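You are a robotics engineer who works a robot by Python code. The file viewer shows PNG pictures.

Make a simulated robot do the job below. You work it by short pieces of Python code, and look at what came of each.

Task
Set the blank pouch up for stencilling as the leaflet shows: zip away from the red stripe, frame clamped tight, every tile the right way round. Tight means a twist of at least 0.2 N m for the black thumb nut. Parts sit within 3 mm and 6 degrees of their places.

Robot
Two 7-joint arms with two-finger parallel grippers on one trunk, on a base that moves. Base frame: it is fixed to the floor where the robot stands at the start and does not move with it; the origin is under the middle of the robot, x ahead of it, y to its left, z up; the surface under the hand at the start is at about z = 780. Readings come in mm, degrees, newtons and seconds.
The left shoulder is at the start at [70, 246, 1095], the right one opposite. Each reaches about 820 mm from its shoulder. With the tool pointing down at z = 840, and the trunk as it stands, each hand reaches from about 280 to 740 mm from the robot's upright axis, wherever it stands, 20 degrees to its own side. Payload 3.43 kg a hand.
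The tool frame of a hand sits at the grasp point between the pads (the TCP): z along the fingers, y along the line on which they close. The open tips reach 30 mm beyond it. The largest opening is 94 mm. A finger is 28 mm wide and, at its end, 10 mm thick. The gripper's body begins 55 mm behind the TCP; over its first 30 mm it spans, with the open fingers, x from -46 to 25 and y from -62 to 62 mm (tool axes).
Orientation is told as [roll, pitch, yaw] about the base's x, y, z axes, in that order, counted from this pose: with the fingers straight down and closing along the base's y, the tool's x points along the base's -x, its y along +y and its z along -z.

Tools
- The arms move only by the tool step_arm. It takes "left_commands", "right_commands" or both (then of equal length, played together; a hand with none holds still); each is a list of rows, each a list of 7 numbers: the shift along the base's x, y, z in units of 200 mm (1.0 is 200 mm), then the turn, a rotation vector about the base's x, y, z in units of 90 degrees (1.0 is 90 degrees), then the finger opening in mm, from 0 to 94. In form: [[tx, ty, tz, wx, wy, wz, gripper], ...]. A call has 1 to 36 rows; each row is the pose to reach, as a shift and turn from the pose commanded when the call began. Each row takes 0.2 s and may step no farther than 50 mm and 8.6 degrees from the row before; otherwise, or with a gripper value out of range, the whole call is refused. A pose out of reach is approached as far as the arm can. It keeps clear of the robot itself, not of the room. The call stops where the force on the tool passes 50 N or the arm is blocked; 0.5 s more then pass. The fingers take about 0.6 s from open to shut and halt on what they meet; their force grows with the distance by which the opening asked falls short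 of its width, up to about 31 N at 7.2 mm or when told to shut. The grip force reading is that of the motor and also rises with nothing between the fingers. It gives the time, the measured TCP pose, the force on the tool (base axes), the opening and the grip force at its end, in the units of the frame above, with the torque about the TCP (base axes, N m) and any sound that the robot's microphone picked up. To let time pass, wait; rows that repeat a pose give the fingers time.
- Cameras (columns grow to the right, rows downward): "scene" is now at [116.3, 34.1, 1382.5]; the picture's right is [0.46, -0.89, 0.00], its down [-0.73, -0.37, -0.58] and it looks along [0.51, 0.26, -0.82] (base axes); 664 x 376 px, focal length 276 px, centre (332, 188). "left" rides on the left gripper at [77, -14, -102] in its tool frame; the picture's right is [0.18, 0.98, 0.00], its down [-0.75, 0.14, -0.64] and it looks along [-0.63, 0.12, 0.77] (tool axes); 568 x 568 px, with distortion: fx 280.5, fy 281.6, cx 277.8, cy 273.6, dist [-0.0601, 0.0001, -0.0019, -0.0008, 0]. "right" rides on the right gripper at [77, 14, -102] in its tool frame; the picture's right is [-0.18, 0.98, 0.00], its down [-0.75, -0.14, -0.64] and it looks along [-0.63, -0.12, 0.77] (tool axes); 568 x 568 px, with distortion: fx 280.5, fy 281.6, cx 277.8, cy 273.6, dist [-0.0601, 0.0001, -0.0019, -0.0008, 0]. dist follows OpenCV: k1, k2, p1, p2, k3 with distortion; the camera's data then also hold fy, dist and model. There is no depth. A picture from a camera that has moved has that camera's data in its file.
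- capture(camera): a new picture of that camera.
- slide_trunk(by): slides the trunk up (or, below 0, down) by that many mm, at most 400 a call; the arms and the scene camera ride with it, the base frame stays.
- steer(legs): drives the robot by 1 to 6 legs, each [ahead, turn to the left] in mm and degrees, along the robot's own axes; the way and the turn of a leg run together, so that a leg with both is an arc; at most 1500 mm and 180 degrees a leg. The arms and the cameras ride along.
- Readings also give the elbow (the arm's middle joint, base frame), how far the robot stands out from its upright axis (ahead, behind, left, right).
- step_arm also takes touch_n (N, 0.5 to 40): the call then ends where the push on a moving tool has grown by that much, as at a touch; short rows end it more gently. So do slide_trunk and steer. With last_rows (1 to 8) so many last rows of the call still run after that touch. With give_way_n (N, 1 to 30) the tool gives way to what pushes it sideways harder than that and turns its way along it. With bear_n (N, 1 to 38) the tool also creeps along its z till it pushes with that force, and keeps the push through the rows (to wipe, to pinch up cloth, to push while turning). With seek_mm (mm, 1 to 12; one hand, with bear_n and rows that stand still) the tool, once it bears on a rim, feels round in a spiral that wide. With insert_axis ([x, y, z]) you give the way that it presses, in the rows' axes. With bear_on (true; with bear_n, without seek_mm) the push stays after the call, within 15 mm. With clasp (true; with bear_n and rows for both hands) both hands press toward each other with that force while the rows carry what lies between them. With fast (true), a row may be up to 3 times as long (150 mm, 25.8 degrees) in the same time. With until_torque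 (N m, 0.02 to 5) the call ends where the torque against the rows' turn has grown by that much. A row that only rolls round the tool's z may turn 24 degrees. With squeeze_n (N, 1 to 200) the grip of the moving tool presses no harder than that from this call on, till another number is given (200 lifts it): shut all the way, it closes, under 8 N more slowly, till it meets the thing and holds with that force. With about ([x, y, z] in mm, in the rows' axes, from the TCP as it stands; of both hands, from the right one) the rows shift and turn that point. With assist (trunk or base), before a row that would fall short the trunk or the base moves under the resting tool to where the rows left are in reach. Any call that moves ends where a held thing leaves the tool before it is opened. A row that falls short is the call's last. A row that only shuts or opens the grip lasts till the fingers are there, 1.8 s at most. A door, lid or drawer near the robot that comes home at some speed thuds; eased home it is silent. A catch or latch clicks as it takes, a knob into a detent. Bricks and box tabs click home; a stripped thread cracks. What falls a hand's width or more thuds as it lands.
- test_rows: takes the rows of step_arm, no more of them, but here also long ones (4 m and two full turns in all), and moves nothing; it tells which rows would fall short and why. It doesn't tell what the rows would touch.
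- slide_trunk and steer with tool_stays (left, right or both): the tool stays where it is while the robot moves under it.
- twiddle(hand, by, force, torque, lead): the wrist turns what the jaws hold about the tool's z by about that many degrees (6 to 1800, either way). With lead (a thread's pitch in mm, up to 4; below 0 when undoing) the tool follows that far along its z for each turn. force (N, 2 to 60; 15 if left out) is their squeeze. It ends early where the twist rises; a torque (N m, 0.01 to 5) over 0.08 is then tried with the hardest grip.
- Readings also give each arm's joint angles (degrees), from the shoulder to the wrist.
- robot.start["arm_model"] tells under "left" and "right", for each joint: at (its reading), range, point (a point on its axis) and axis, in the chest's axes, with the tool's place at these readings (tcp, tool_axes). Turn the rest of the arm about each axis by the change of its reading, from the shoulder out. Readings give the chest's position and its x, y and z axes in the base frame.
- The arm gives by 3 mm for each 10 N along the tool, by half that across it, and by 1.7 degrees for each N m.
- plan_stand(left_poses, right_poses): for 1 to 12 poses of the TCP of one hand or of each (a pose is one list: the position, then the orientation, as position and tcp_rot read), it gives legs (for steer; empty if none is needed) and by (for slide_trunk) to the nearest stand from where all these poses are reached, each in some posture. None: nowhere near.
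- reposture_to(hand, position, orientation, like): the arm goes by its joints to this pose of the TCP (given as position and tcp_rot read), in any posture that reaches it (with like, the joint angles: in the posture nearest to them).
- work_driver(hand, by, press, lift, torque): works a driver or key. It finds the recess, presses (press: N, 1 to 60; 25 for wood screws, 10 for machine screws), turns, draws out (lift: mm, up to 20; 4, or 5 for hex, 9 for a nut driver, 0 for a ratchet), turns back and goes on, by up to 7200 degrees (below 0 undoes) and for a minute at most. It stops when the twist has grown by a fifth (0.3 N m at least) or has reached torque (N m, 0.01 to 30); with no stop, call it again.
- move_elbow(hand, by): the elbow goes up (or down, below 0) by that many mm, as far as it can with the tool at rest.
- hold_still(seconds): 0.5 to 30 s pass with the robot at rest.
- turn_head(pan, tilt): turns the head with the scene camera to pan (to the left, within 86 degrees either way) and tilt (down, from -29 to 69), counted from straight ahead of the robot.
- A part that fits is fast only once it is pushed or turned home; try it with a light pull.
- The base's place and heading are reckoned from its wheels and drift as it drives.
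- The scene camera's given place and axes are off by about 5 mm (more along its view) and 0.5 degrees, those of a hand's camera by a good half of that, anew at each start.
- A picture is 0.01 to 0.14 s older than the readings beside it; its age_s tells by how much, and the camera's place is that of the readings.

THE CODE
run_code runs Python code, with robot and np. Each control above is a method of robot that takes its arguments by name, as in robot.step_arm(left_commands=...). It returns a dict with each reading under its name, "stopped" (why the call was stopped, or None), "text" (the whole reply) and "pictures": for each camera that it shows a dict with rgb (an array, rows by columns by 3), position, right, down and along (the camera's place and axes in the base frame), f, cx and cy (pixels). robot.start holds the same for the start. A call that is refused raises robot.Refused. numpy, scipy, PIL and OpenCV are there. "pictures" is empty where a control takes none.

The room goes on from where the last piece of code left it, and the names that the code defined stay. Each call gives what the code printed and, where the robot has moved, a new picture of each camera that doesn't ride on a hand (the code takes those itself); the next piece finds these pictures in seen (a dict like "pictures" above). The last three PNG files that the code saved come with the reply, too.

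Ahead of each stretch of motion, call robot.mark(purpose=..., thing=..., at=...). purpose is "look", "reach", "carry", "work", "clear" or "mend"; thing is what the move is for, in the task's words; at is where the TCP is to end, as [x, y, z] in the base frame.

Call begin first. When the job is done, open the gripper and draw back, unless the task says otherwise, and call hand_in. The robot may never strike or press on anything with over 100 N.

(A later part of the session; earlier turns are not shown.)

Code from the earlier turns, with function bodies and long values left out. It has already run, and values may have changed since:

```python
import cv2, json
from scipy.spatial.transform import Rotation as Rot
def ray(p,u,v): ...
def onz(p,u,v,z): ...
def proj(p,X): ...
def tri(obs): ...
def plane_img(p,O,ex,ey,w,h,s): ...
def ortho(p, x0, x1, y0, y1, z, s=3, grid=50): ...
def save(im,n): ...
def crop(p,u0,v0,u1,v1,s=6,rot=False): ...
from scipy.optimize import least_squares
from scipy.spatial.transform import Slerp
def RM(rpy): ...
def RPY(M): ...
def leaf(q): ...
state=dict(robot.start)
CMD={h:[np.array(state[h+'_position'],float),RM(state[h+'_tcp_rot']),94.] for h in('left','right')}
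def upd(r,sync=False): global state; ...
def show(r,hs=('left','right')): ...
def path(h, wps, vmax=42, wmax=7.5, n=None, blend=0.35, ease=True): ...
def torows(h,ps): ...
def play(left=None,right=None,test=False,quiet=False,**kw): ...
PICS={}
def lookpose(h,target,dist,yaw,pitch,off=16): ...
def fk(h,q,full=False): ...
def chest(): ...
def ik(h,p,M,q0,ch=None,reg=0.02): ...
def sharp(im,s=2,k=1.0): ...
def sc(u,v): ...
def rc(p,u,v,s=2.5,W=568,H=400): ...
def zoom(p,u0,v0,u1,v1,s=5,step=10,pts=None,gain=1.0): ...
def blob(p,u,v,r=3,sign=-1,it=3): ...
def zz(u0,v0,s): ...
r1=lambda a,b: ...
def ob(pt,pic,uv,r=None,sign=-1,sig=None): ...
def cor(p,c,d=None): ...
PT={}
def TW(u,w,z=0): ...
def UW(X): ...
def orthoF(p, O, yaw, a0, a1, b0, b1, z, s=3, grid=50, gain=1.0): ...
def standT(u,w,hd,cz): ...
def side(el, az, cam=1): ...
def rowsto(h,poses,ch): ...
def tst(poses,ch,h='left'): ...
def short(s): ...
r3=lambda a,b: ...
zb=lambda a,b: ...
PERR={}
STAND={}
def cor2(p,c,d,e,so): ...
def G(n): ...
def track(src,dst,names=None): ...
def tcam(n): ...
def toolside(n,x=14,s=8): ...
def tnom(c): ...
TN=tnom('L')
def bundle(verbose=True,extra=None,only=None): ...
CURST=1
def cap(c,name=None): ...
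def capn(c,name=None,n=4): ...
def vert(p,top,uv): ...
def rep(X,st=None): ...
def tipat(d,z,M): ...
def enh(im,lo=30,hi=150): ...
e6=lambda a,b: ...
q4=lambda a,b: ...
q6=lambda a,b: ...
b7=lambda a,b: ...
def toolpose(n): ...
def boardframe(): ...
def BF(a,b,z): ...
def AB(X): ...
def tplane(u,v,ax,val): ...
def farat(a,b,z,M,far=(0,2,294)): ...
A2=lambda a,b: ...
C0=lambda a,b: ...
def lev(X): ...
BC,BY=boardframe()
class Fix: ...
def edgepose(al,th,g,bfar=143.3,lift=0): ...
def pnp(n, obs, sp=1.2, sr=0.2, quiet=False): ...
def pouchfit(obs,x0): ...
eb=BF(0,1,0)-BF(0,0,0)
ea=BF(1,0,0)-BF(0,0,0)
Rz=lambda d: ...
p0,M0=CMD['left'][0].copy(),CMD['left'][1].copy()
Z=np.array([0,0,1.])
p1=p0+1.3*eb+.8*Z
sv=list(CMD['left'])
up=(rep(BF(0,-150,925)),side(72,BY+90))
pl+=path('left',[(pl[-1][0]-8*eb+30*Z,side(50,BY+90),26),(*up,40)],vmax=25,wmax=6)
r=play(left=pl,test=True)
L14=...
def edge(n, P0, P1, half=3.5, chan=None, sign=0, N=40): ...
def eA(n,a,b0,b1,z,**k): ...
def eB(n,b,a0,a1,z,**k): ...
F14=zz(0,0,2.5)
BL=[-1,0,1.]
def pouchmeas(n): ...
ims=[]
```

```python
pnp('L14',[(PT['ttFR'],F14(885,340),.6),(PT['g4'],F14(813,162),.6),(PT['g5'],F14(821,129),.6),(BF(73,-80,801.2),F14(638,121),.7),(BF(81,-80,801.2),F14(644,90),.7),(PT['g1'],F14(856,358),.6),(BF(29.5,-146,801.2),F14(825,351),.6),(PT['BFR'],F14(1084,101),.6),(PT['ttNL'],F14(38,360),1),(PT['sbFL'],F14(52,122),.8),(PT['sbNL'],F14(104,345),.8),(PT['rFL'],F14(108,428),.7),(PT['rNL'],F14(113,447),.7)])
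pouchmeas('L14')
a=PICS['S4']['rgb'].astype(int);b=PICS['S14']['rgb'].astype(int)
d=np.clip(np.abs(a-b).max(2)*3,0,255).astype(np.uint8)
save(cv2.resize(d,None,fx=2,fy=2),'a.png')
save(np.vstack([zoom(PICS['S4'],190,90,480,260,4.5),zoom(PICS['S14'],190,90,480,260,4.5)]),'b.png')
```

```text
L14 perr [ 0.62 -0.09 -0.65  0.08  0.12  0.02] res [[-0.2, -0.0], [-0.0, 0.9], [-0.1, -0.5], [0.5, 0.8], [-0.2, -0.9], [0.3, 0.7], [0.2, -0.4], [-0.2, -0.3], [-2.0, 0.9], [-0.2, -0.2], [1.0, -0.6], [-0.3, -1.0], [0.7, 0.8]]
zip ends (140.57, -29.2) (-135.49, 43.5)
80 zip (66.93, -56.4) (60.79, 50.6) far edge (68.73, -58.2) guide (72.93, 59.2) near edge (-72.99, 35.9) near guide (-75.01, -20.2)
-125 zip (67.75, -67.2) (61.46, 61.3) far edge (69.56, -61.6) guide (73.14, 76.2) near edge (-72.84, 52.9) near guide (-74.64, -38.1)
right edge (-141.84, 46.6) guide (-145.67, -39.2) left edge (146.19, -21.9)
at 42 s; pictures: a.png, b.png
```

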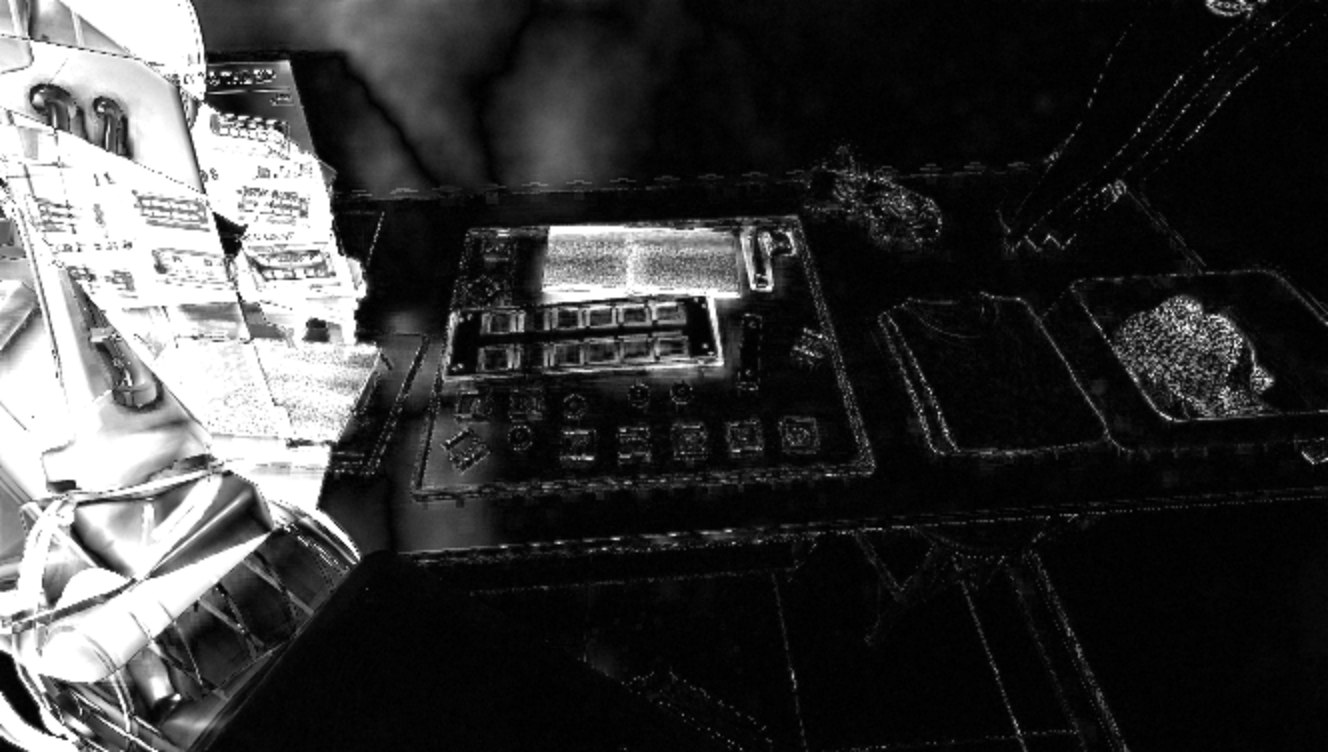

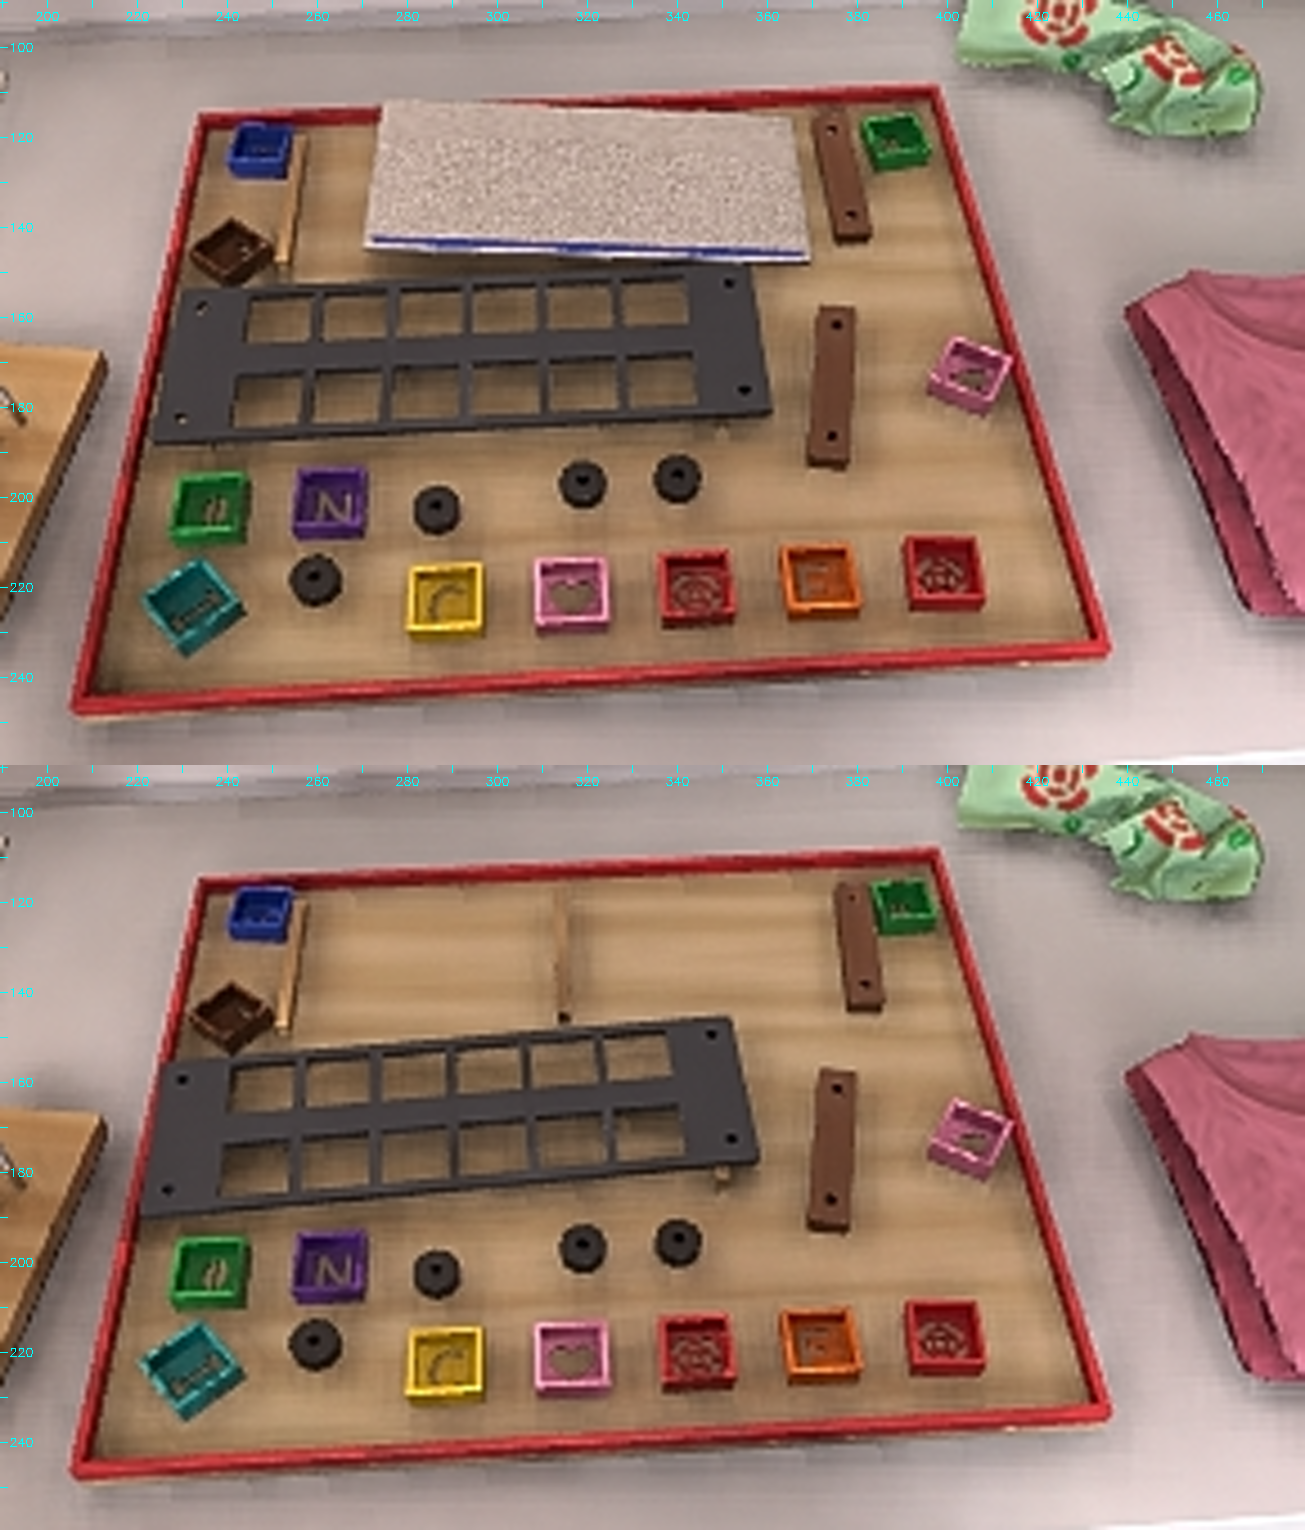

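```python
def ikpath(poses,q=None,ch=None,verbose=True,start=None):
    q=np.array(state['left_joint angles']) if q is None else q
    P_=[start or (CMD['left'][0],CMD['left'][1])]+poses;out=[]
    for a,b in zip(P_[:-1],P_[1:]):
        sl=Slerp([0,1],Rot.from_matrix([a[1],b[1]]));em=0
        for t in np.linspace(0,1,7)[1:]:
            q,e=ik('left',np.array(a[0])*(1-t)+np.array(b[0])*t,sl(t).as_matrix(),q,ch);em=max(em,e)
        out.append(q)
        if verbose: print('  ',UW(b[0]).round(),RPY(b[1]).round(),q.round(),round(em,1))
    return q
V=lambda y:RM([0,0,y])
for y0,y1 in((230,289),(150,109)):
    print(y1)
    poses=[(BF(0,0,835),V(y0)),(TW(611,65,900),V(y1)),(TW(611,65,830),V(y1)),(BF(0,20,880),V(y1-11))]
    ikpath(poses)
    print(robot.test_rows(left_commands=torows('left',[(p,M,40) for p,M in poses]))['text'])
```

```text
289
   [557. 464. 835.] [   0.    0. -130.] [170.  48. -61.  94. 150.  46.  -6.] 0.0
   [611.  65. 900.] [  0.   0. -71.] [148.  10. -12. 105. 164.  49.  96.] 0.0
   [611.  65. 830.] [  0.   0. -71.] [138.  13. -10. 104. 164.  39. 101.] 0.0
   [559. 484. 880.] [  0.   0. -82.] [170.  43. -64.  92. 155.  53.  34.] 0.0
every row is in reach
109
   [557. 464. 835.] [  0.   0. 150.] [170.  48. -61.  94. 150.  46. -86.] 0.0
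   [611.  65. 900.] [  0.   0. 109.] [150.  18.  -7. 105. 149.  50. -74.] 0.0
   [611.  65. 830.] [  0.   0. 109.] [139.  20.  -6. 104. 150.  40. -70.] 0.0
   [559. 484. 880.] [ 0.  0. 98.] [ 170.   43.  -64.   92.  155.   53. -146.] 0.0
every row is in reach
at 42 s; pictures: scene
```

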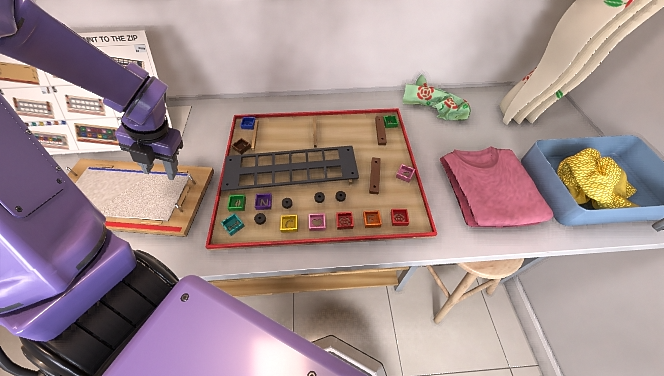

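```python
T,M=toolpose('L14');fx=Fix(T,M);print(fx.dp)
Mv=V(BY+180+25)
p_,M_=fx(BF(0,0,801.3+30+3),Mv)
pl=path('left',[(*fx(BF(0,-25,870),Mv),40),(p_,M_,40)],vmax=30,wmax=6)
r=play(left=pl,test=True)
if 'every row' in r['text']:
    robot.mark(purpose='reach',thing='blank pouch (to centre it)',at=p_.tolist())
    play(left=pl)
    L15=capn('left','L15')
    robot.mark(purpose='work',thing='blank pouch (centre it between the guides)',at=(p_+2.2*ea-2.5*eb-3*Z).tolist())
    d=2.2*ea-2.5*eb
    r=play(left=[(p_-1.5*Z,M_,40),(p_-2.5*Z,M_,40)]+[(p_-2.5*Z,M_,40)]*3+[(p_-2.5*Z+d*t,M_,40) for t in(.33,.66,1,1,1)],bear_n=5)
    print(r['text'])
    L16=capn('left','L16')
    save(np.hstack([zoom(L15,0,0,568,340,1.25),zoom(L16,0,0,568,340,1.25)]),'a.png')
    save(np.vstack([orthoF(G(k),BC,BY,-20,90,-190,190,801.2,3.8,grid=10) for k in('L15','L16')]),'b.png')
```

```text
[ 1.67  3.08 -1.23]
every row is in reach
t 44.5 stopped: None
  left [398.2, 607.3, 833.7] [-0.1, -0.3, -145.9] F [0.1, 1.0, 1.0] T [-0.02, 0.01, -0.04] gap 39.9 gf 0.1 J [168.1, 47.2, -60.9, 94.1, 152.4, 46.0, -23.1]
L15 cam in tool [  76.38  -15.13 -101.78] read-cmd [-0.16 -2.23  0.63] fk-cmd [-0.92 -2.8   0.88] rot read-cmd [ 0.06 -0.   -0.12]
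t 46.8 stopped: None
  left [398.9, 605.6, 833.4] [-0.2, -0.1, -145.9] F [-2.7, 1.1, 5.8] T [-0.02, -0.04, -0.02] gap 39.3 gf 0.1 J [167.9, 47.3, -60.5, 94.2, 152.1, 45.6, -22.4]
time_s: 46.8
left_position: [398.9, 605.6, 833.4]
left_tcp_rot: [-0.2, -0.1, -145.9]
left_force: [-2.7, 1.1, 5.8]
left_mean force: [-2.72, 2.07, 5.58]
left_torque: [-0.02, -0.04, -0.02]
left_finger_gap: 39.3
left_grip_force: 0.1
left_joint angles: [167.9, 47.3, -60.5, 94.2, 152.1, 45.6, -22.4]
left_elbow: [240.0, 438.0, 1263.1]
right_position: [369.8, -423.0, 1071.0]
right_tcp_rot: [-0.1, 0.1, -53.4]
right_force: [0.1, 0.0, 0.0]
right_mean force: [-0.39, 0.01, -0.18]
right_torque: [0.0, 0.0, 0.03]
right_finger_gap: 93.9
right_grip_force: 0.2
right_joint angles: [138.5, 68.7, 62.1, 108.2, 65.7, 127.8, -147.6]
right_elbow: [60.3, -532.1, 1182.3]
left joints allow a turn about the tool's z of: [150.0, -200.0]
trunk travel left (down, up): [-673.0, 167.0]
robot x, y, heading: [14.6, -1.5, -12.9]
stands out: [492.0, 272.0, 771.0, 580.0]
chest position: [15.0, -2.0, 1092.9]
chest axes: [[0.9745, -0.2244, 0.0006], [0.2244, 0.9745, 0.0005], [-0.0007, -0.0003, 1.0]]
head pan, tilt: [27.2, 54.8]
L16 cam in tool [  76.32  -15.95 -100.88] read-cmd [-2.02 -1.8   2.83] fk-cmd [-1.25 -1.58  2.21] rot read-cmd [ 0.25 -0.11 -0.12]
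at 47 s; pictures: scene, a.png, b.png
```

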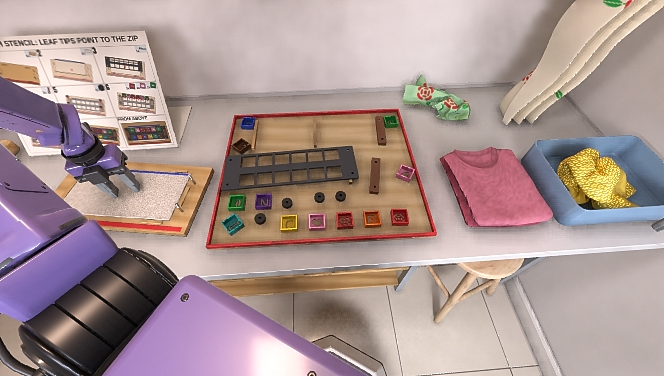

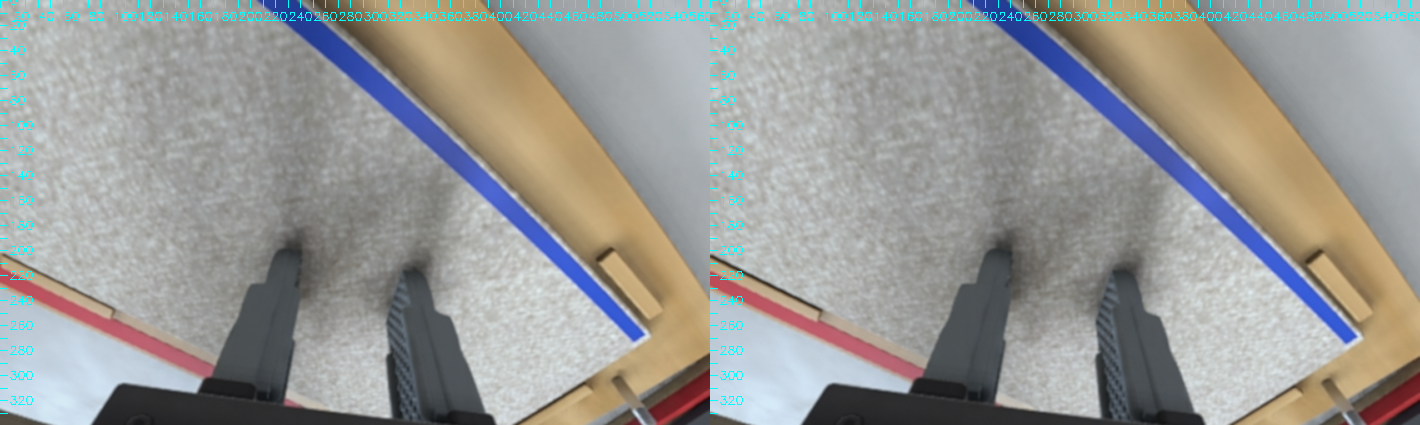

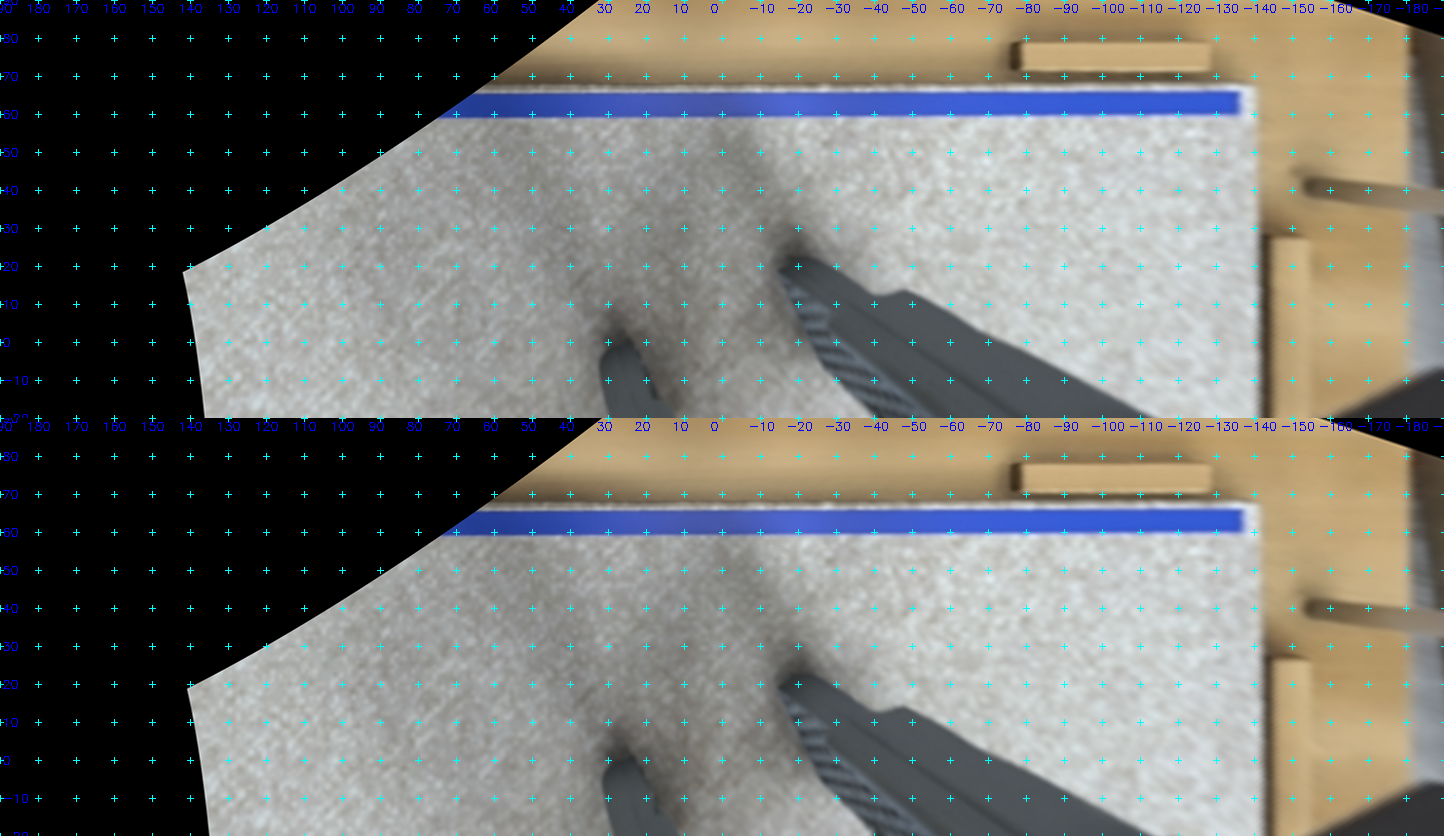

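```python
def gaps(n):
    zo=eA(n,66,-120,-88,801.4,chan=BL,half=3,sign=-1)[0];gi=eA(n,71.3,-120,-88,801.2,chan=[1,0,0],half=2,sign=1)[0];go=eA(n,79,-120,-88,801.2,chan=[1,0,0],half=3,sign=-1)[0]
    ze=eB(n,-136,61,65,801.4,chan=BL,half=4,sign=1)[0];gb=eB(n,-145,5,22,801.2,chan=[1,0,0],half=2.5,sign=-1)[0];ge=eB(n,-128.5,73,77,801.2,chan=[1,0,0],half=3)[0];g0=eB(n,-79,73,77,801.2,chan=[1,0,0],half=2,sign=-1)[0]
    pe_=eB(n,-141,5,22,801.2,chan=[0,0,1],half=2.5,sign=1)[0]
    print(n,'zip->guide',round(gi-zo,2),round(go-zo,2),'zipend->guide end',round(ze-ge,2),round(ze-g0,2),'zipend->right guide',round(ze-gb,2),'edge->guide',round(pe_-gb,2))
for k in('L14','L15','L16'): gaps(k)
```

```text
L14 zip->guide 5.19 12.95 zipend->guide end -6.14 -55.62 zipend->right guide 10.1 edge->guide 3.8
L15 zip->guide 5.33 12.91 zipend->guide end -7.46 -57.02 zipend->right guide 8.64 edge->guide 2.97
L16 zip->guide 4.26 11.93 zipend->guide end -8.12 -57.76 zipend->right guide 8.36 edge->guide 2.7
at 47 s; pictures: none, as the robot has not moved
```

```python
p_,M_=CMD['left'][0].copy(),CMD['left'][1].copy()
d=0.6*ea-1.9*eb
robot.mark(purpose='work',thing='blank pouch (centre it between the guides)',at=(p_+d).tolist())
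r=play(left=[(p_+d*t,M_,40) for t in(.5,1,1,1)],bear_n=5)
L17=capn('left','L17');gaps('L17')
```

```text
t 47.8 stopped: None
  left [401.2, 604.6, 832.6] [-0.2, 0.0, -145.9] F [-0.4, 2.2, 4.5] T [-0.06, -0.08, 0.02] gap 39.7 gf 0.1 J [167.8, 47.2, -60.3, 94.4, 152.1, 45.5, -22.1]
L17 cam in tool [  76.74  -15.42 -101.75] read-cmd [-0.6  -1.01  2.03] fk-cmd [-0.8  -1.33  1.8 ] rot read-cmd [ 0.31 -0.2  -0.12]
L17 zip->guide 3.61 10.97 zipend->guide end -9.93 -59.67 zipend->right guide 7.49 edge->guide 3.36
at 48 s; pictures: scene
```

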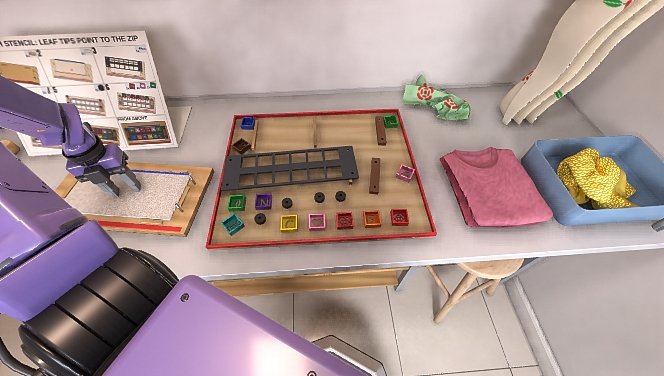

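```python
S17=capn('scene','S17');g=G('S17')
pnp('S17',[(PT[n],blob(S17,*proj(g,PT[n]),r=2.2),.3) for n in('n1','n2','n3','n4','b1n','b1f')]);g=G('S17')
zs_=zz(190,90,4.5);ZF=806.0
H=np.array([onz(g,*blob(S17,*zs_(a,b-765),r=2.2),ZF) for a,b in[(168,1190),(182,1080),(731,1138),(712,1034)]])
FC=H.mean(0);v=H[0]+H[1]-H[2]-H[3];FY=np.degrees(np.arctan2(v[1],v[0]))-90;print(FC,FY,UW(FC),np.linalg.norm(v)/2)
def LF_(c,yaw,a,b,z):
    t=np.radians(yaw);return np.array([c[0]+a*np.cos(t)-b*np.sin(t),c[1]+a*np.sin(t)+b*np.cos(t),z])
hovF=rep(LF_(FC,FY,0,-19.5,880))
for yw in(FY-90,FY+90):
    q0=np.array([150,15,-35,105,50,-60,50 if yw<0 else -130.])
    q,e=ik('left',hovF,V(yw),q0);print(yw,q.round(),e)
    ikpath([(hovF-50*Z,V(yw)),(hovF,V(yw)),(BF(0,-19.5,880),V(yw+BY-FY)),(BF(0,-19.5,830),V(yw+BY-FY))],q,start=(hovF,V(yw)))
```

```text
S17 perr [-0.03 -0.04 -0.03  0.03  0.02  0.  ] res [[0.1, -0.0], [-0.1, 0.0], [0.1, -0.0], [-0.1, 0.1], [-0.2, -0.1], [0.2, -0.1]]
[572.55 225.68 806.  ] 20.55901445459969 [613.51  48.43 806.  ] 326.1599878571265
-69.44098554540031 [144.  19.  -1. 102.  -8. -50. -39.] 0.016640927274644765
   [616.  30. 830.] [  0.   0. -69.] [136.  19.  -0. 100. -11. -43. -41.] 0.0
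   [616.  30. 880.] [  0.   0. -69.] [144.  19.  -1. 102.  -8. -50. -39.] 0.0
   [554. 445. 880.] [  0.   0. -81.] [ 170.   38.  -62.  100.    1.  -49. -114.] 0.0
   [554. 445. 830.] [  0.   0. -81.] [ 166.   45.  -60.   98.   -2.  -42. -115.] 0.0
110.55901445459969 [ 105.   65.   68.  102.  -56.  -97. -172.] 0.15608544370239041
   [616.  30. 830.] [  0.   0. 111.] [  85.   65.   85.  100.  -65.  -97. -172.] 0.0
   [616.  30. 880.] [  0.   0. 111.] [  90.   66.   86.  102.  -58. -104. -168.] 0.0
   [554. 445. 880.] [ 0.  0. 99.] [ 137.  123.   63.  104.  -41. -164. -172.] 78.7
   [554. 445. 830.] [ 0.  0. 99.] [ 145.  126.   53.  102.  -48. -164. -172.] 89.3
at 48 s; pictures: none, as the robot has not moved
```

```python
def sync(h='left'):
    cc,A=chest();T,M=fk(h,state[h+'_joint angles']);CMD[h][0]=(np.array(state[h+'_position'])+cc+A@T)/2;CMD[h][1]=RM(state[h+'_tcp_rot'])
robot.mark(purpose='clear',thing='blank pouch',at=(CMD['left'][0]+[5,-30,85]).tolist())
p_,M_=CMD['left'][0].copy(),CMD['left'][1].copy()
play(left=path('left',[(p_+25*Z,M_,40),(p_+[5,-30,85],M_,36)],vmax=32))
hovF=rep(LF_(FC,FY,0,-19.5,890))
q,e=ik('left',hovF,V(FY-90),np.array([150,8,-22,102,25,-52,-55.]));print(q,e)
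robot.mark(purpose='reach',thing='frame',at=hovF.tolist())
r=robot.reposture_to(hand='left',position=hovF.tolist(),orientation=[0,0,FY-90],like=q.tolist());upd(r);show(r,['left'])
CMD['left'][0]=hovF.copy();CMD['left'][1]=V(FY-90)
L18=capn('left','L18');S18=capn('scene','S18')
save(zoom(L18,0,0,568,350,2.5,gain=1.2),'a.png');save(orthoF(G('L18'),FC,FY,-80,80,-200,120,ZF,4.4,grid=10,gain=1.2),'b.png')
```

```text
t 49.3 stopped: None
  left [407.7, 572.3, 917.8] [-0.2, 0.0, -145.9] F [-0.1, 0.2, -0.3] T [-0.02, 0.02, 0.02] gap 36.8 gf 0.0 J [169.6, 31.6, -60.7, 101.8, 158.0, 53.4, -26.7]
[143.27   2.17 -12.17 101.41  21.18 -49.43 -60.64] 0.0013529629881264978
t 52.7 stopped: None
  left [580.0, 207.9, 890.2] [-0.1, -0.1, -69.5] F [-0.4, -0.6, -0.1] T [-0.02, 0.02, 0.02] gap 36.8 gf 0.0 J [143.4, 2.6, -11.8, 101.5, 20.6, -49.4, -60.2]
L18 cam in tool [  78.47  -14.65 -101.01] read-cmd [-0.18 -0.43  0.2 ] fk-cmd [-0.65 -0.94 -0.15] rot read-cmd [-0.13  0.06 -0.06]
at 53 s; pictures: scene, a.png, b.png
```

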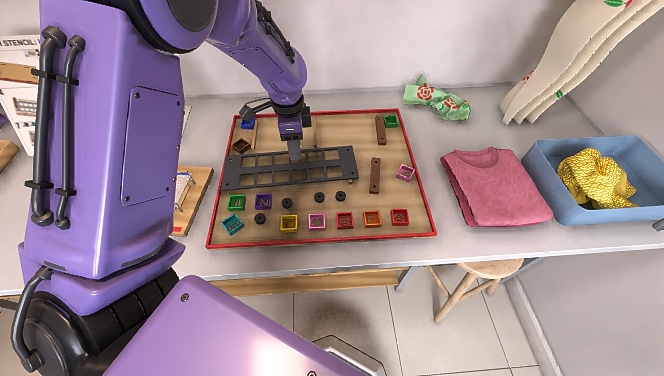

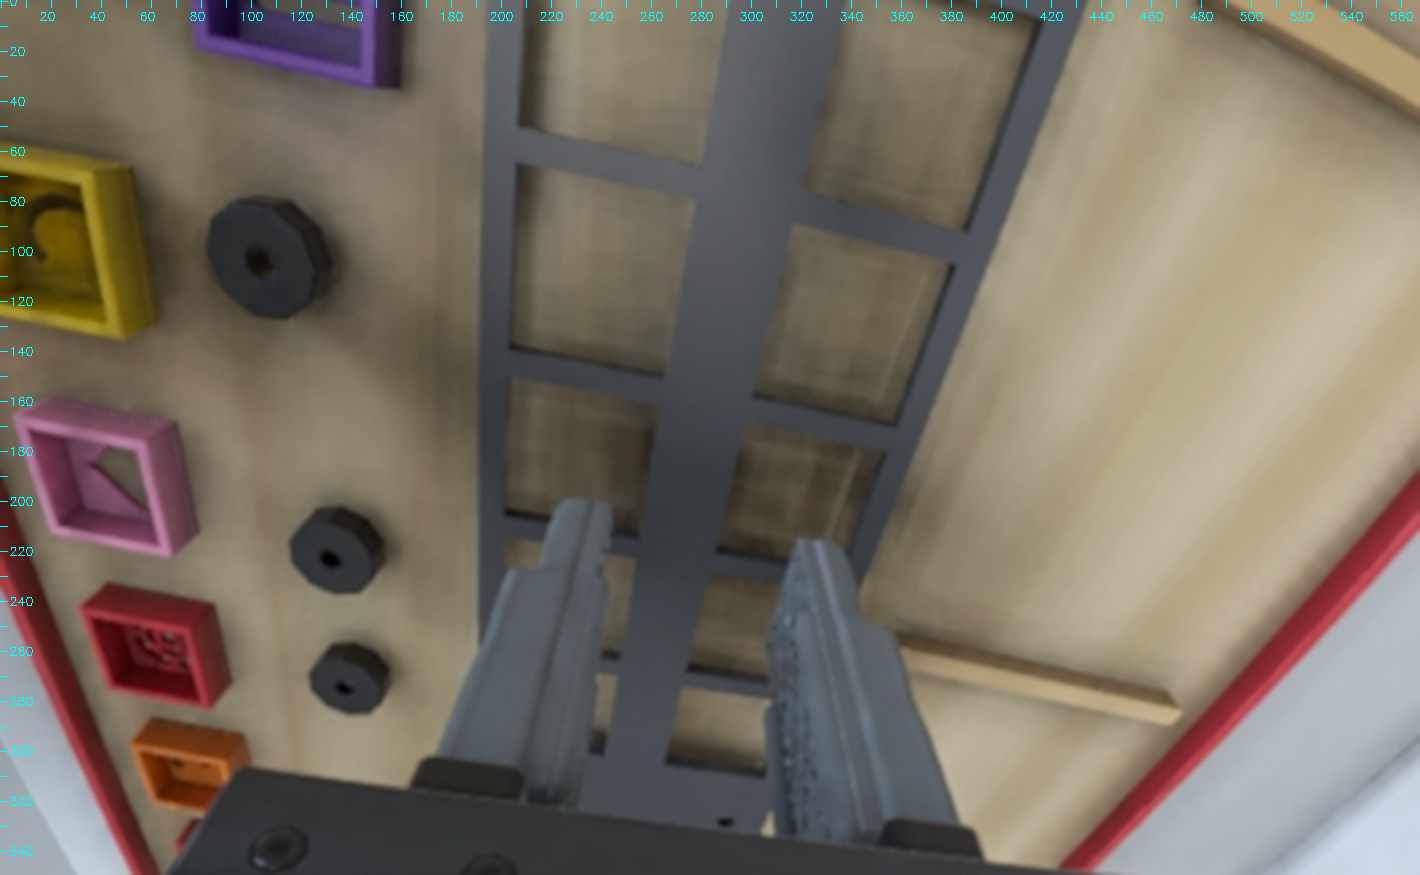

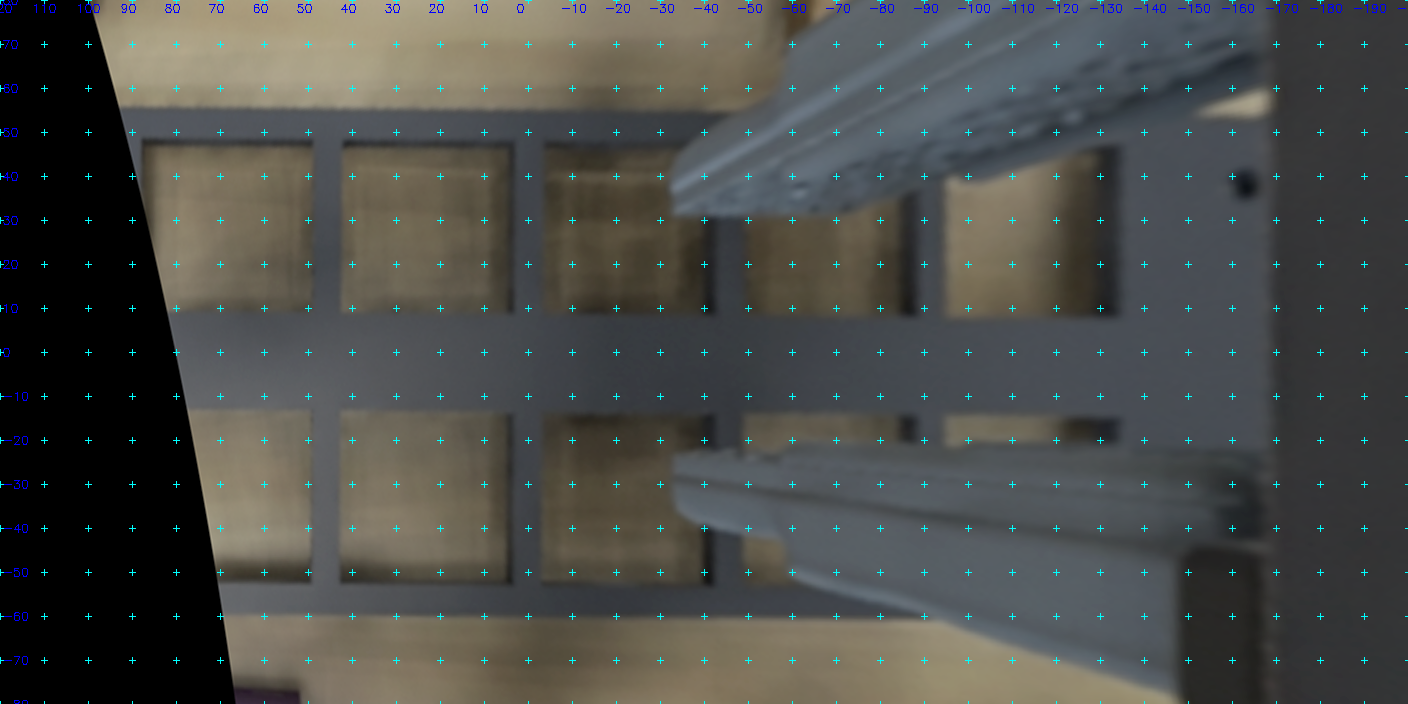

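```python
ps=[PICS[k] for k in PICS if k[0]=='L']
TN=dict(TN);TN['position']=np.mean([p['R'].T@(p['position']-p['tcp']) for p in ps],0)
def orth(A): U_,_,Vt=np.linalg.svd(A);return U_@Vt
AN=orth(np.mean([p['R'].T@np.array([p['right'],p['down'],p['along']]).T for p in ps],0));TN['right'],TN['down'],TN['along']=AN.T
print(TN['position'],'fk-tcp',np.mean([p['fk'][0]-p['tcp'] for p in ps if 'fk' in p],0),np.std([p['fk'][0]-p['tcp'] for p in ps if 'fk' in p],0),np.mean([Rot.from_matrix(p['fk'][1]@p['R'].T).as_rotvec(degrees=True) for p in ps if 'fk' in p],0))
def avgpose(p):
    if 'raw' in p: return
    p['raw']={k:p[k] for k in('position','right','down','along')}
    A=orth(np.array([p['right'],p['down'],p['along']]).T);M1=A@AN.T;T1=p['position']-M1@TN['position']
    Ts=[T1,p['tcp']];Ms=[M1,p['R']]
    if 'fk' in p: Ts.append(p['fk'][0]);Ms.append(orth(p['fk'][1]))
    T=np.mean(Ts,0);M=orth(np.mean(Ms,0));p['T']=T;p['M']=M
    p['position']=T+M@TN['position'];p['right'],p['down'],p['along']=(M@AN).T
for p in ps: avgpose(p)
_capn=capn
def capn(c,name=None,n=4):
    ps=[cap(c) for _ in range(n)]
    p=ps[-1];a=np.mean([q['rgb'].astype(float) for q in ps[1:]],0);p['rgb']=np.clip(a+.5,0,255).astype(np.uint8)
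    if name:PICS[name]=p;STAND[name]=CURST;PERR.pop(name,None)
    if c=='left':
        avgpose(p);print(name,'pose-cmd',p['T']-p['cmd'][0],Rot.from_matrix(p['M']@p['cmd'][1].T).as_rotvec(degrees=True))
    return p
F18=zz(0,0,2.5)
for n,q,r_ in(('n2',(260,260),9),('n3',(330,559),6),('n4',(344,688),5)): ob(n,'L18',F18(*q),r_,sig=.4)
for n,q,sg in[('ttFR',(885,340),.6),('g4',(813,162),.7),('g5',(821,129),.7),('g1',(856,358),.7),('BFR',(1084,101),.7),('sbFL',(52,122),.8),('sbNL',(104,345),.8),('rFL',(108,428),.7),('rNL',(113,447),.7),('n1',(1350,777),.6)]: ob(n,'L14',F14(*q),sig=sg)
for k in list(PERR):
    if k[0]=='L': PERR.pop(k)
bundle(only=['L18','L14'])
BC,BY=boardframe();TC=cor(TN,'L');print(BC,BY,TC['position'],PT['rNR'][2],PT['g1'][2],PT['ttNR'][2],PT['Lab'][2],PT['La'][2],PT['fNL'][2],PT['b1n'][2])
print('touch on pouch: tcp',[toolpose(k)[0][2] for k in('L16','L17')],'floor touch',toolpose('L7'))
```

```text
[  77.51  -14.05 -100.88] fk-tcp [ 0.27 -0.06  0.12] [0.85 0.46 0.65] [ 0.01 -0.02  0.01]
{'S': array([ 1.63, -0.94, -0.53, -0.29,  0.3 ,  0.42]), 'L': array([ 1.28, -1.36,  1.91,  0.02, -0.34, -0.44]), 'R': array([ 0.85,  1.27,  6.47,  0.09, -0.08, -0.02])} rms 0.6268936918673116 {0: array([0., 0., 0.]), 1: array([-0.61, -0.42, -0.01])} fing [[-0.9, 0.2], [0.2, 0.5], [-2.0, 0.4], [0.9, 1.2]]
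n1 [405.93 247.18 802.98] {'L14': [0.4, 0.0]}
n2 [463.05 198.78 803.02] {'L18': [0.1, -0.2]}
n3 [498.15 124.76 802.91] {'L18': [-0.0, 0.2]}
n4 [514.36  73.8  802.98] {'L18': [0.1, 0.1]}
BFR [524.03 434.68 797.28] {'L14': [-0.2, -0.1]}
rNL [275.17 769.64 797.28] {'L14': [0.4, 0.7]}
rFL [286.65 771.65 797.26] {'L14': [-0.6, -0.9]}
sbNL [330.59 761.73 797.36] {'L14': [0.6, -0.6]}
sbFL [413.41 774.12 797.28] {'L14': [-0.3, -0.1]}
ttFR [463.07 452.12 831.03] {'L14': [-0.2, -0.1]}
g1 [449.72 457.47 801.18] {'L14': [0.2, 0.5]}
g4 [488.84 489.68 801.09] {'L14': [-0.1, 0.4]}
g5 [496.59 490.92 801.13] {'L14': [-0.0, -0.5]}
{'L14': array([-0.07, -0.19, -0.37,  0.05,  0.02,  0.01]), 'L18': array([ 0.41,  0.17,  0.01, -0.05,  0.05,  0.01])}
[396.74 606.79 829.06] 8.779022772110508 [ 77.57 -12.76 -98.55] 797.2764336305443 801.1815429293533 830.9396090490239 787.8609209890851 802.6494397514772 805.8837496813503 799.654783626058
touch on pouch: tcp [np.float64(833.1755707877892), np.float64(832.8252386362013)] floor touch (array([696.68, 327.98, 852.54]), array([[-0.96, -0.11,  0.24],
       [-0.27,  0.38, -0.89],
       [ 0.  , -0.92, -0.39]]))
at 53 s; pictures: none, as the robot has not moved
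```

```python
def fingmask(gap,marg=1.5):
    m=np.zeros((568,568),np.uint8);h=gap/2
    def box(x0,x1,y0,y1,z0,z1):
        c=np.array([[x,y,z] for x in(x0-marg,x1+marg) for y in(y0-marg,y1+marg) for z in(z0,z1+marg)],float)
        cv2.fillConvexPoly(m,cv2.convexHull(proj(TC,c).round().astype(np.int32)),1)
    for s in(-1,1):
        a,b=sorted((s*h,s*(h+10)));box(-14,14,a,b,0,30)
        a,b=sorted((s*(h-.5),s*(h+14)));box(-19,19,a,b,-45,9)
    cv2.fillPoly(m,[np.array([[60,345],[92,300],[460,342],[500,420],[568,568],[0,568],[0,420]],np.int32)],1)
    return m>0
def rectedges(ca,cb,ha,hb,z0,z1,hole=False,trim=3,sides='NFLR'):
    # edges as (p0,p1,outward normal of the material,z0,z1)
    s=-1 if hole else 1;E=[]
    if 'F' in sides:E.append(((ca+ha,cb-hb+trim),(ca+ha,cb+hb-trim),(s,0),z0,z1))
    if 'N' in sides:E.append(((ca-ha,cb-hb+trim),(ca-ha,cb+hb-trim),(-s,0),z0,z1))
    if 'L' in sides:E.append(((ca-ha+trim,cb+hb),(ca+ha-trim,cb+hb),(0,s),z0,z1))
    if 'R' in sides:E.append(((ca-ha+trim,cb-hb),(ca+ha-trim,cb-hb),(0,-s),z0,z1))
    return E
def edgefit(g,E,c,yaw,img,mask=None,half=4,dz=False,it=3,seg=12,minstr=2.0,draw=None,grow=True,sign=1,quiet=False,szz=1.5):
    # img: float picture that rises from the material to its surroundings (sign=1); silhouette edges of prisms
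    x=np.array([c[0],c[1],yaw,0.,0.]);cam=np.array(g['position'])
    for k in range(it):
        hf=half if k==0 else max(1.5,half/2**k);s=np.arange(-hf,hf+.01,.1);D=[]
        t=np.radians(x[2]);Q=np.array([[np.cos(t),-np.sin(t)],[np.sin(t),np.cos(t)]])
        for p0,p1,nn,z0,z1 in E:
            p0=np.array(p0,float);p1=np.array(p1,float);nn=np.array(nn,float);ns=max(1,int(np.linalg.norm(p1-p0)/seg+.5))
            for j in range(ns):
                a=p0+(p1-p0)*j/ns;b=p0+(p1-p0)*(j+1)/ns;mid=(a+b)/2;nw=Q@nn;mw=Q@mid+x[:2]
                z=(z0 if (cam[:2]-mw)@nw>0 else z1)
                P2=(a+np.linspace(0,1,10)[:,None,None]*(b-a)+(s[None,:,None]+x[4])*nn)@Q.T+x[:2]
                X=np.concatenate([P2,np.full(P2.shape[:2]+(1,),z+x[3])],-1);q=proj(g,X).astype(np.float32)
                if q.min()<2 or q[...,0].max()>img.shape[1]-3 or q[...,1].max()>img.shape[0]-3: continue
                if mask is not None and mask[q[...,1].round().astype(int),q[...,0].round().astype(int)].any(): continue
                pr=cv2.remap(img,q[...,0],q[...,1],cv2.INTER_CUBIC).mean(0);gr=np.gradient(cv2.GaussianBlur(pr[None],(0,0),2,borderType=cv2.BORDER_REPLICATE)[0])*10
                gr=np.abs(gr) if sign==0 else gr*sign
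                i=int(np.argmax(gr))
                if gr[i]<minstr or i<2 or i>len(s)-3: continue
                ww=np.clip(gr-.5*gr[i],0,None)*(np.abs(s-s[i])<1.3);o=(ww*s).sum()/ww.sum()
                Xo=np.r_[Q@(mid+(o+x[4])*nn)+x[:2],z+x[3]];ppm=np.linalg.norm(q[5,-1]-q[5,0])/(2*hf)
                D.append((mid,nn,z,(Xo-cam),min(ppm,2.5),proj(g,Xo)))
        if len(D)<4: print('too few edges',len(D));return None
        mid=np.array([d[0] for d in D]);nn=np.array([d[1] for d in D]);zz_=np.array([d[2] for d in D]);rays=np.array([d[3] for d in D]);w=np.array([d[4] for d in D])
        def f(y):
            t=np.radians(y[2]);Q=np.array([[np.cos(t),-np.sin(t)],[np.sin(t),np.cos(t)]])
            Xw=cam+rays*((zz_+y[3]-cam[2])/rays[:,2])[:,None];loc=(Xw[:,:2]-y[:2])@Q
            return np.r_[(((loc-mid)*nn).sum(1)-y[4])*w/.35,y[3]/(szz if dz else .001),y[4]/(.5 if grow else .001)]
        so=least_squares(f,x,loss='cauchy',f_scale=1.5);x=so.x
    res=so.fun[:-2]*.35/w
    if not quiet: print('fit',x,'n',len(D),'med|res|',np.median(np.abs(res)).round(2),'out',(np.abs(res)>.7).sum())
    if draw:
        uv=np.array([d[5] for d in D]);u0,v0=np.maximum(uv.min(0).astype(int)-25,0);u1,v1=np.minimum(uv.max(0).astype(int)+25,[img.shape[1],img.shape[0]]);sc_=min(1300/(u1-u0),900/(v1-v0),7)
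        im=zoom(g,u0,v0,u1,v1,sc_,gain=1.3)
        for q,r_ in zip(uv,res): cv2.circle(im,(int((q[0]-u0+.5)*sc_),int((q[1]-v0+.5)*sc_)),2,(0,255,0) if abs(r_)<.7 else(255,0,0),-1)
        save(im,draw)
    return x
def chan(p,w): return p['rgb'].astype(np.float32)@np.array(w,np.float32)
def FRAME(z1,th=6,hw=20,pitch=46,row=31):
    E=rectedges(0,0,57,177,z1-th,z1,trim=6)
    for a in(-row,row):
        for i in range(6): E+=rectedges(a,(i-2.5)*pitch,hw,hw,z1-th,z1,hole=True)
    return E
def warm(p): 
    a=p['rgb'].astype(np.float32);return 100*(a[...,0]-a[...,2])/(a.sum(2)/3+20)
g=G('L18')
x=edgefit(g,FRAME(805.9),FC,FY,warm(g),fingmask(36.8),dz=True,draw='a.png')
x2=edgefit(g,FRAME(805.9),x[:2],x[2],chan(g,[1,0,0]),fingmask(36.8),dz=True,half=2,draw='b.png')
print(FC,FY)
```

```text
fit [571.82 225.3   20.2    0.65   0.05] n 93 med|res| 0.14 out 1
fit [571.88 225.5   20.14   0.17   0.39] n 84 med|res| 0.21 out 3
[572.55 225.68 806.  ] 20.55901445459969
at 53 s; pictures: a.png, b.png
```

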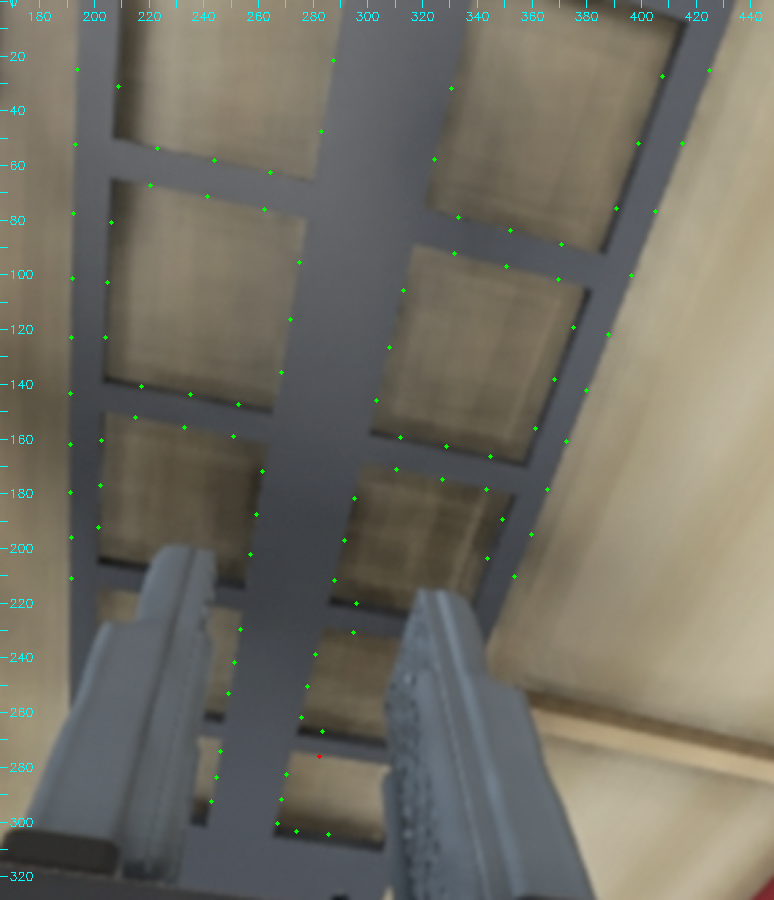

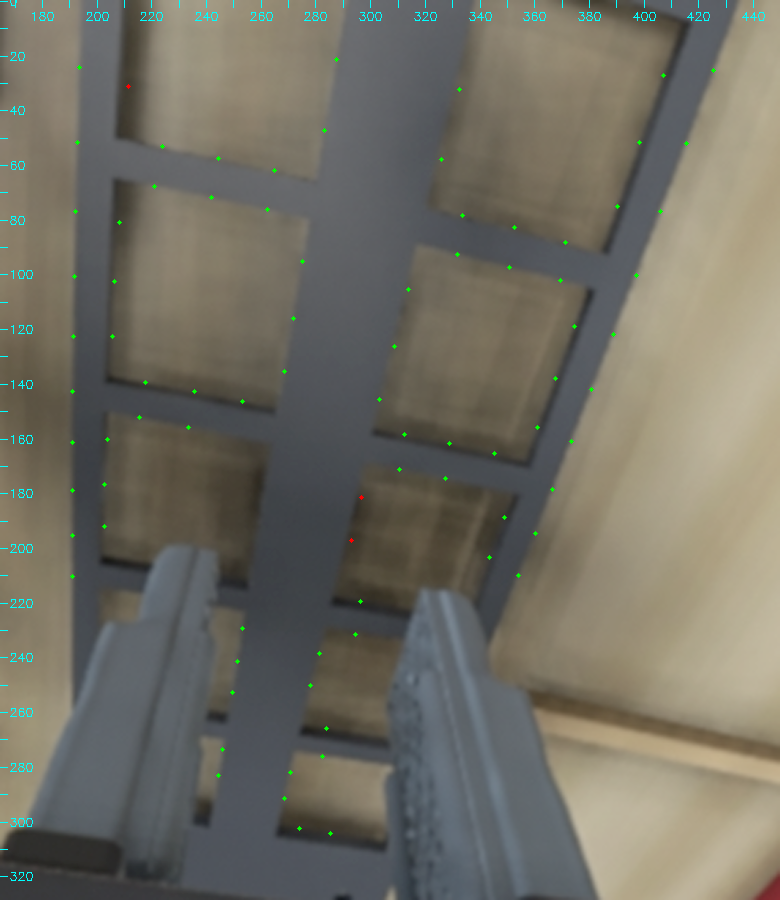

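```python
FC=np.r_[x[:2],806.3];FY=x[2]
def fixnow(n): return Fix(*toolpose(n))
fx=fixnow('L18');pg,Mg=fx(LF_(FC,FY,0,-20.5,829.2),V(FY-90))
robot.mark(purpose='reach',thing='frame',at=pg.tolist())
pl=path('left',[(pg+18*Z,Mg,33),(pg,Mg,33)],vmax=22)
r=play(left=pl+[(pg,Mg,33),(pg,Mg,0),(pg,Mg,0),(pg,Mg,0)])
L19=capn('left','L19')
if 18<r['left_finger_gap']<24:
    robot.mark(purpose='carry',thing='frame',at=(pg+55*Z).tolist())
    play(left=path('left',[(pg+55*Z,Mg,0)],vmax=22))
    L20=capn('left','L20');S20=capn('scene','S20')
    save(np.hstack([zoom(L19,130,0,480,350,2,gain=1.2),zoom(L20,130,0,480,350,2,gain=1.2)]),'a.png')
```

```text
t 55.1 stopped: None
  left [579.3, 207.3, 829.4] [0.3, 0.0, -70.0] F [-1.0, 0.1, 0.6] T [-0.29, -0.19, -0.03] gap 21.5 gf 30.7 J [135.3, 4.0, -10.4, 100.7, 18.2, -40.3, -63.3]
L19 pose-cmd [-1.31 -0.47  0.26] [-0.14 -0.2  -0.21]
t 56.5 stopped: None
  left [580.1, 206.8, 883.7] [0.3, -0.1, -70.0] F [-1.1, -0.8, -2.3] T [-0.07, -0.03, 0.01] gap 21.5 gf 31.0 J [142.9, 3.1, -11.1, 101.8, 18.9, -47.8, -60.0]
L20 pose-cmd [ 0.09 -0.78 -0.15] [-0.18 -0.25 -0.19]
at 57 s; pictures: scene, a.png
```

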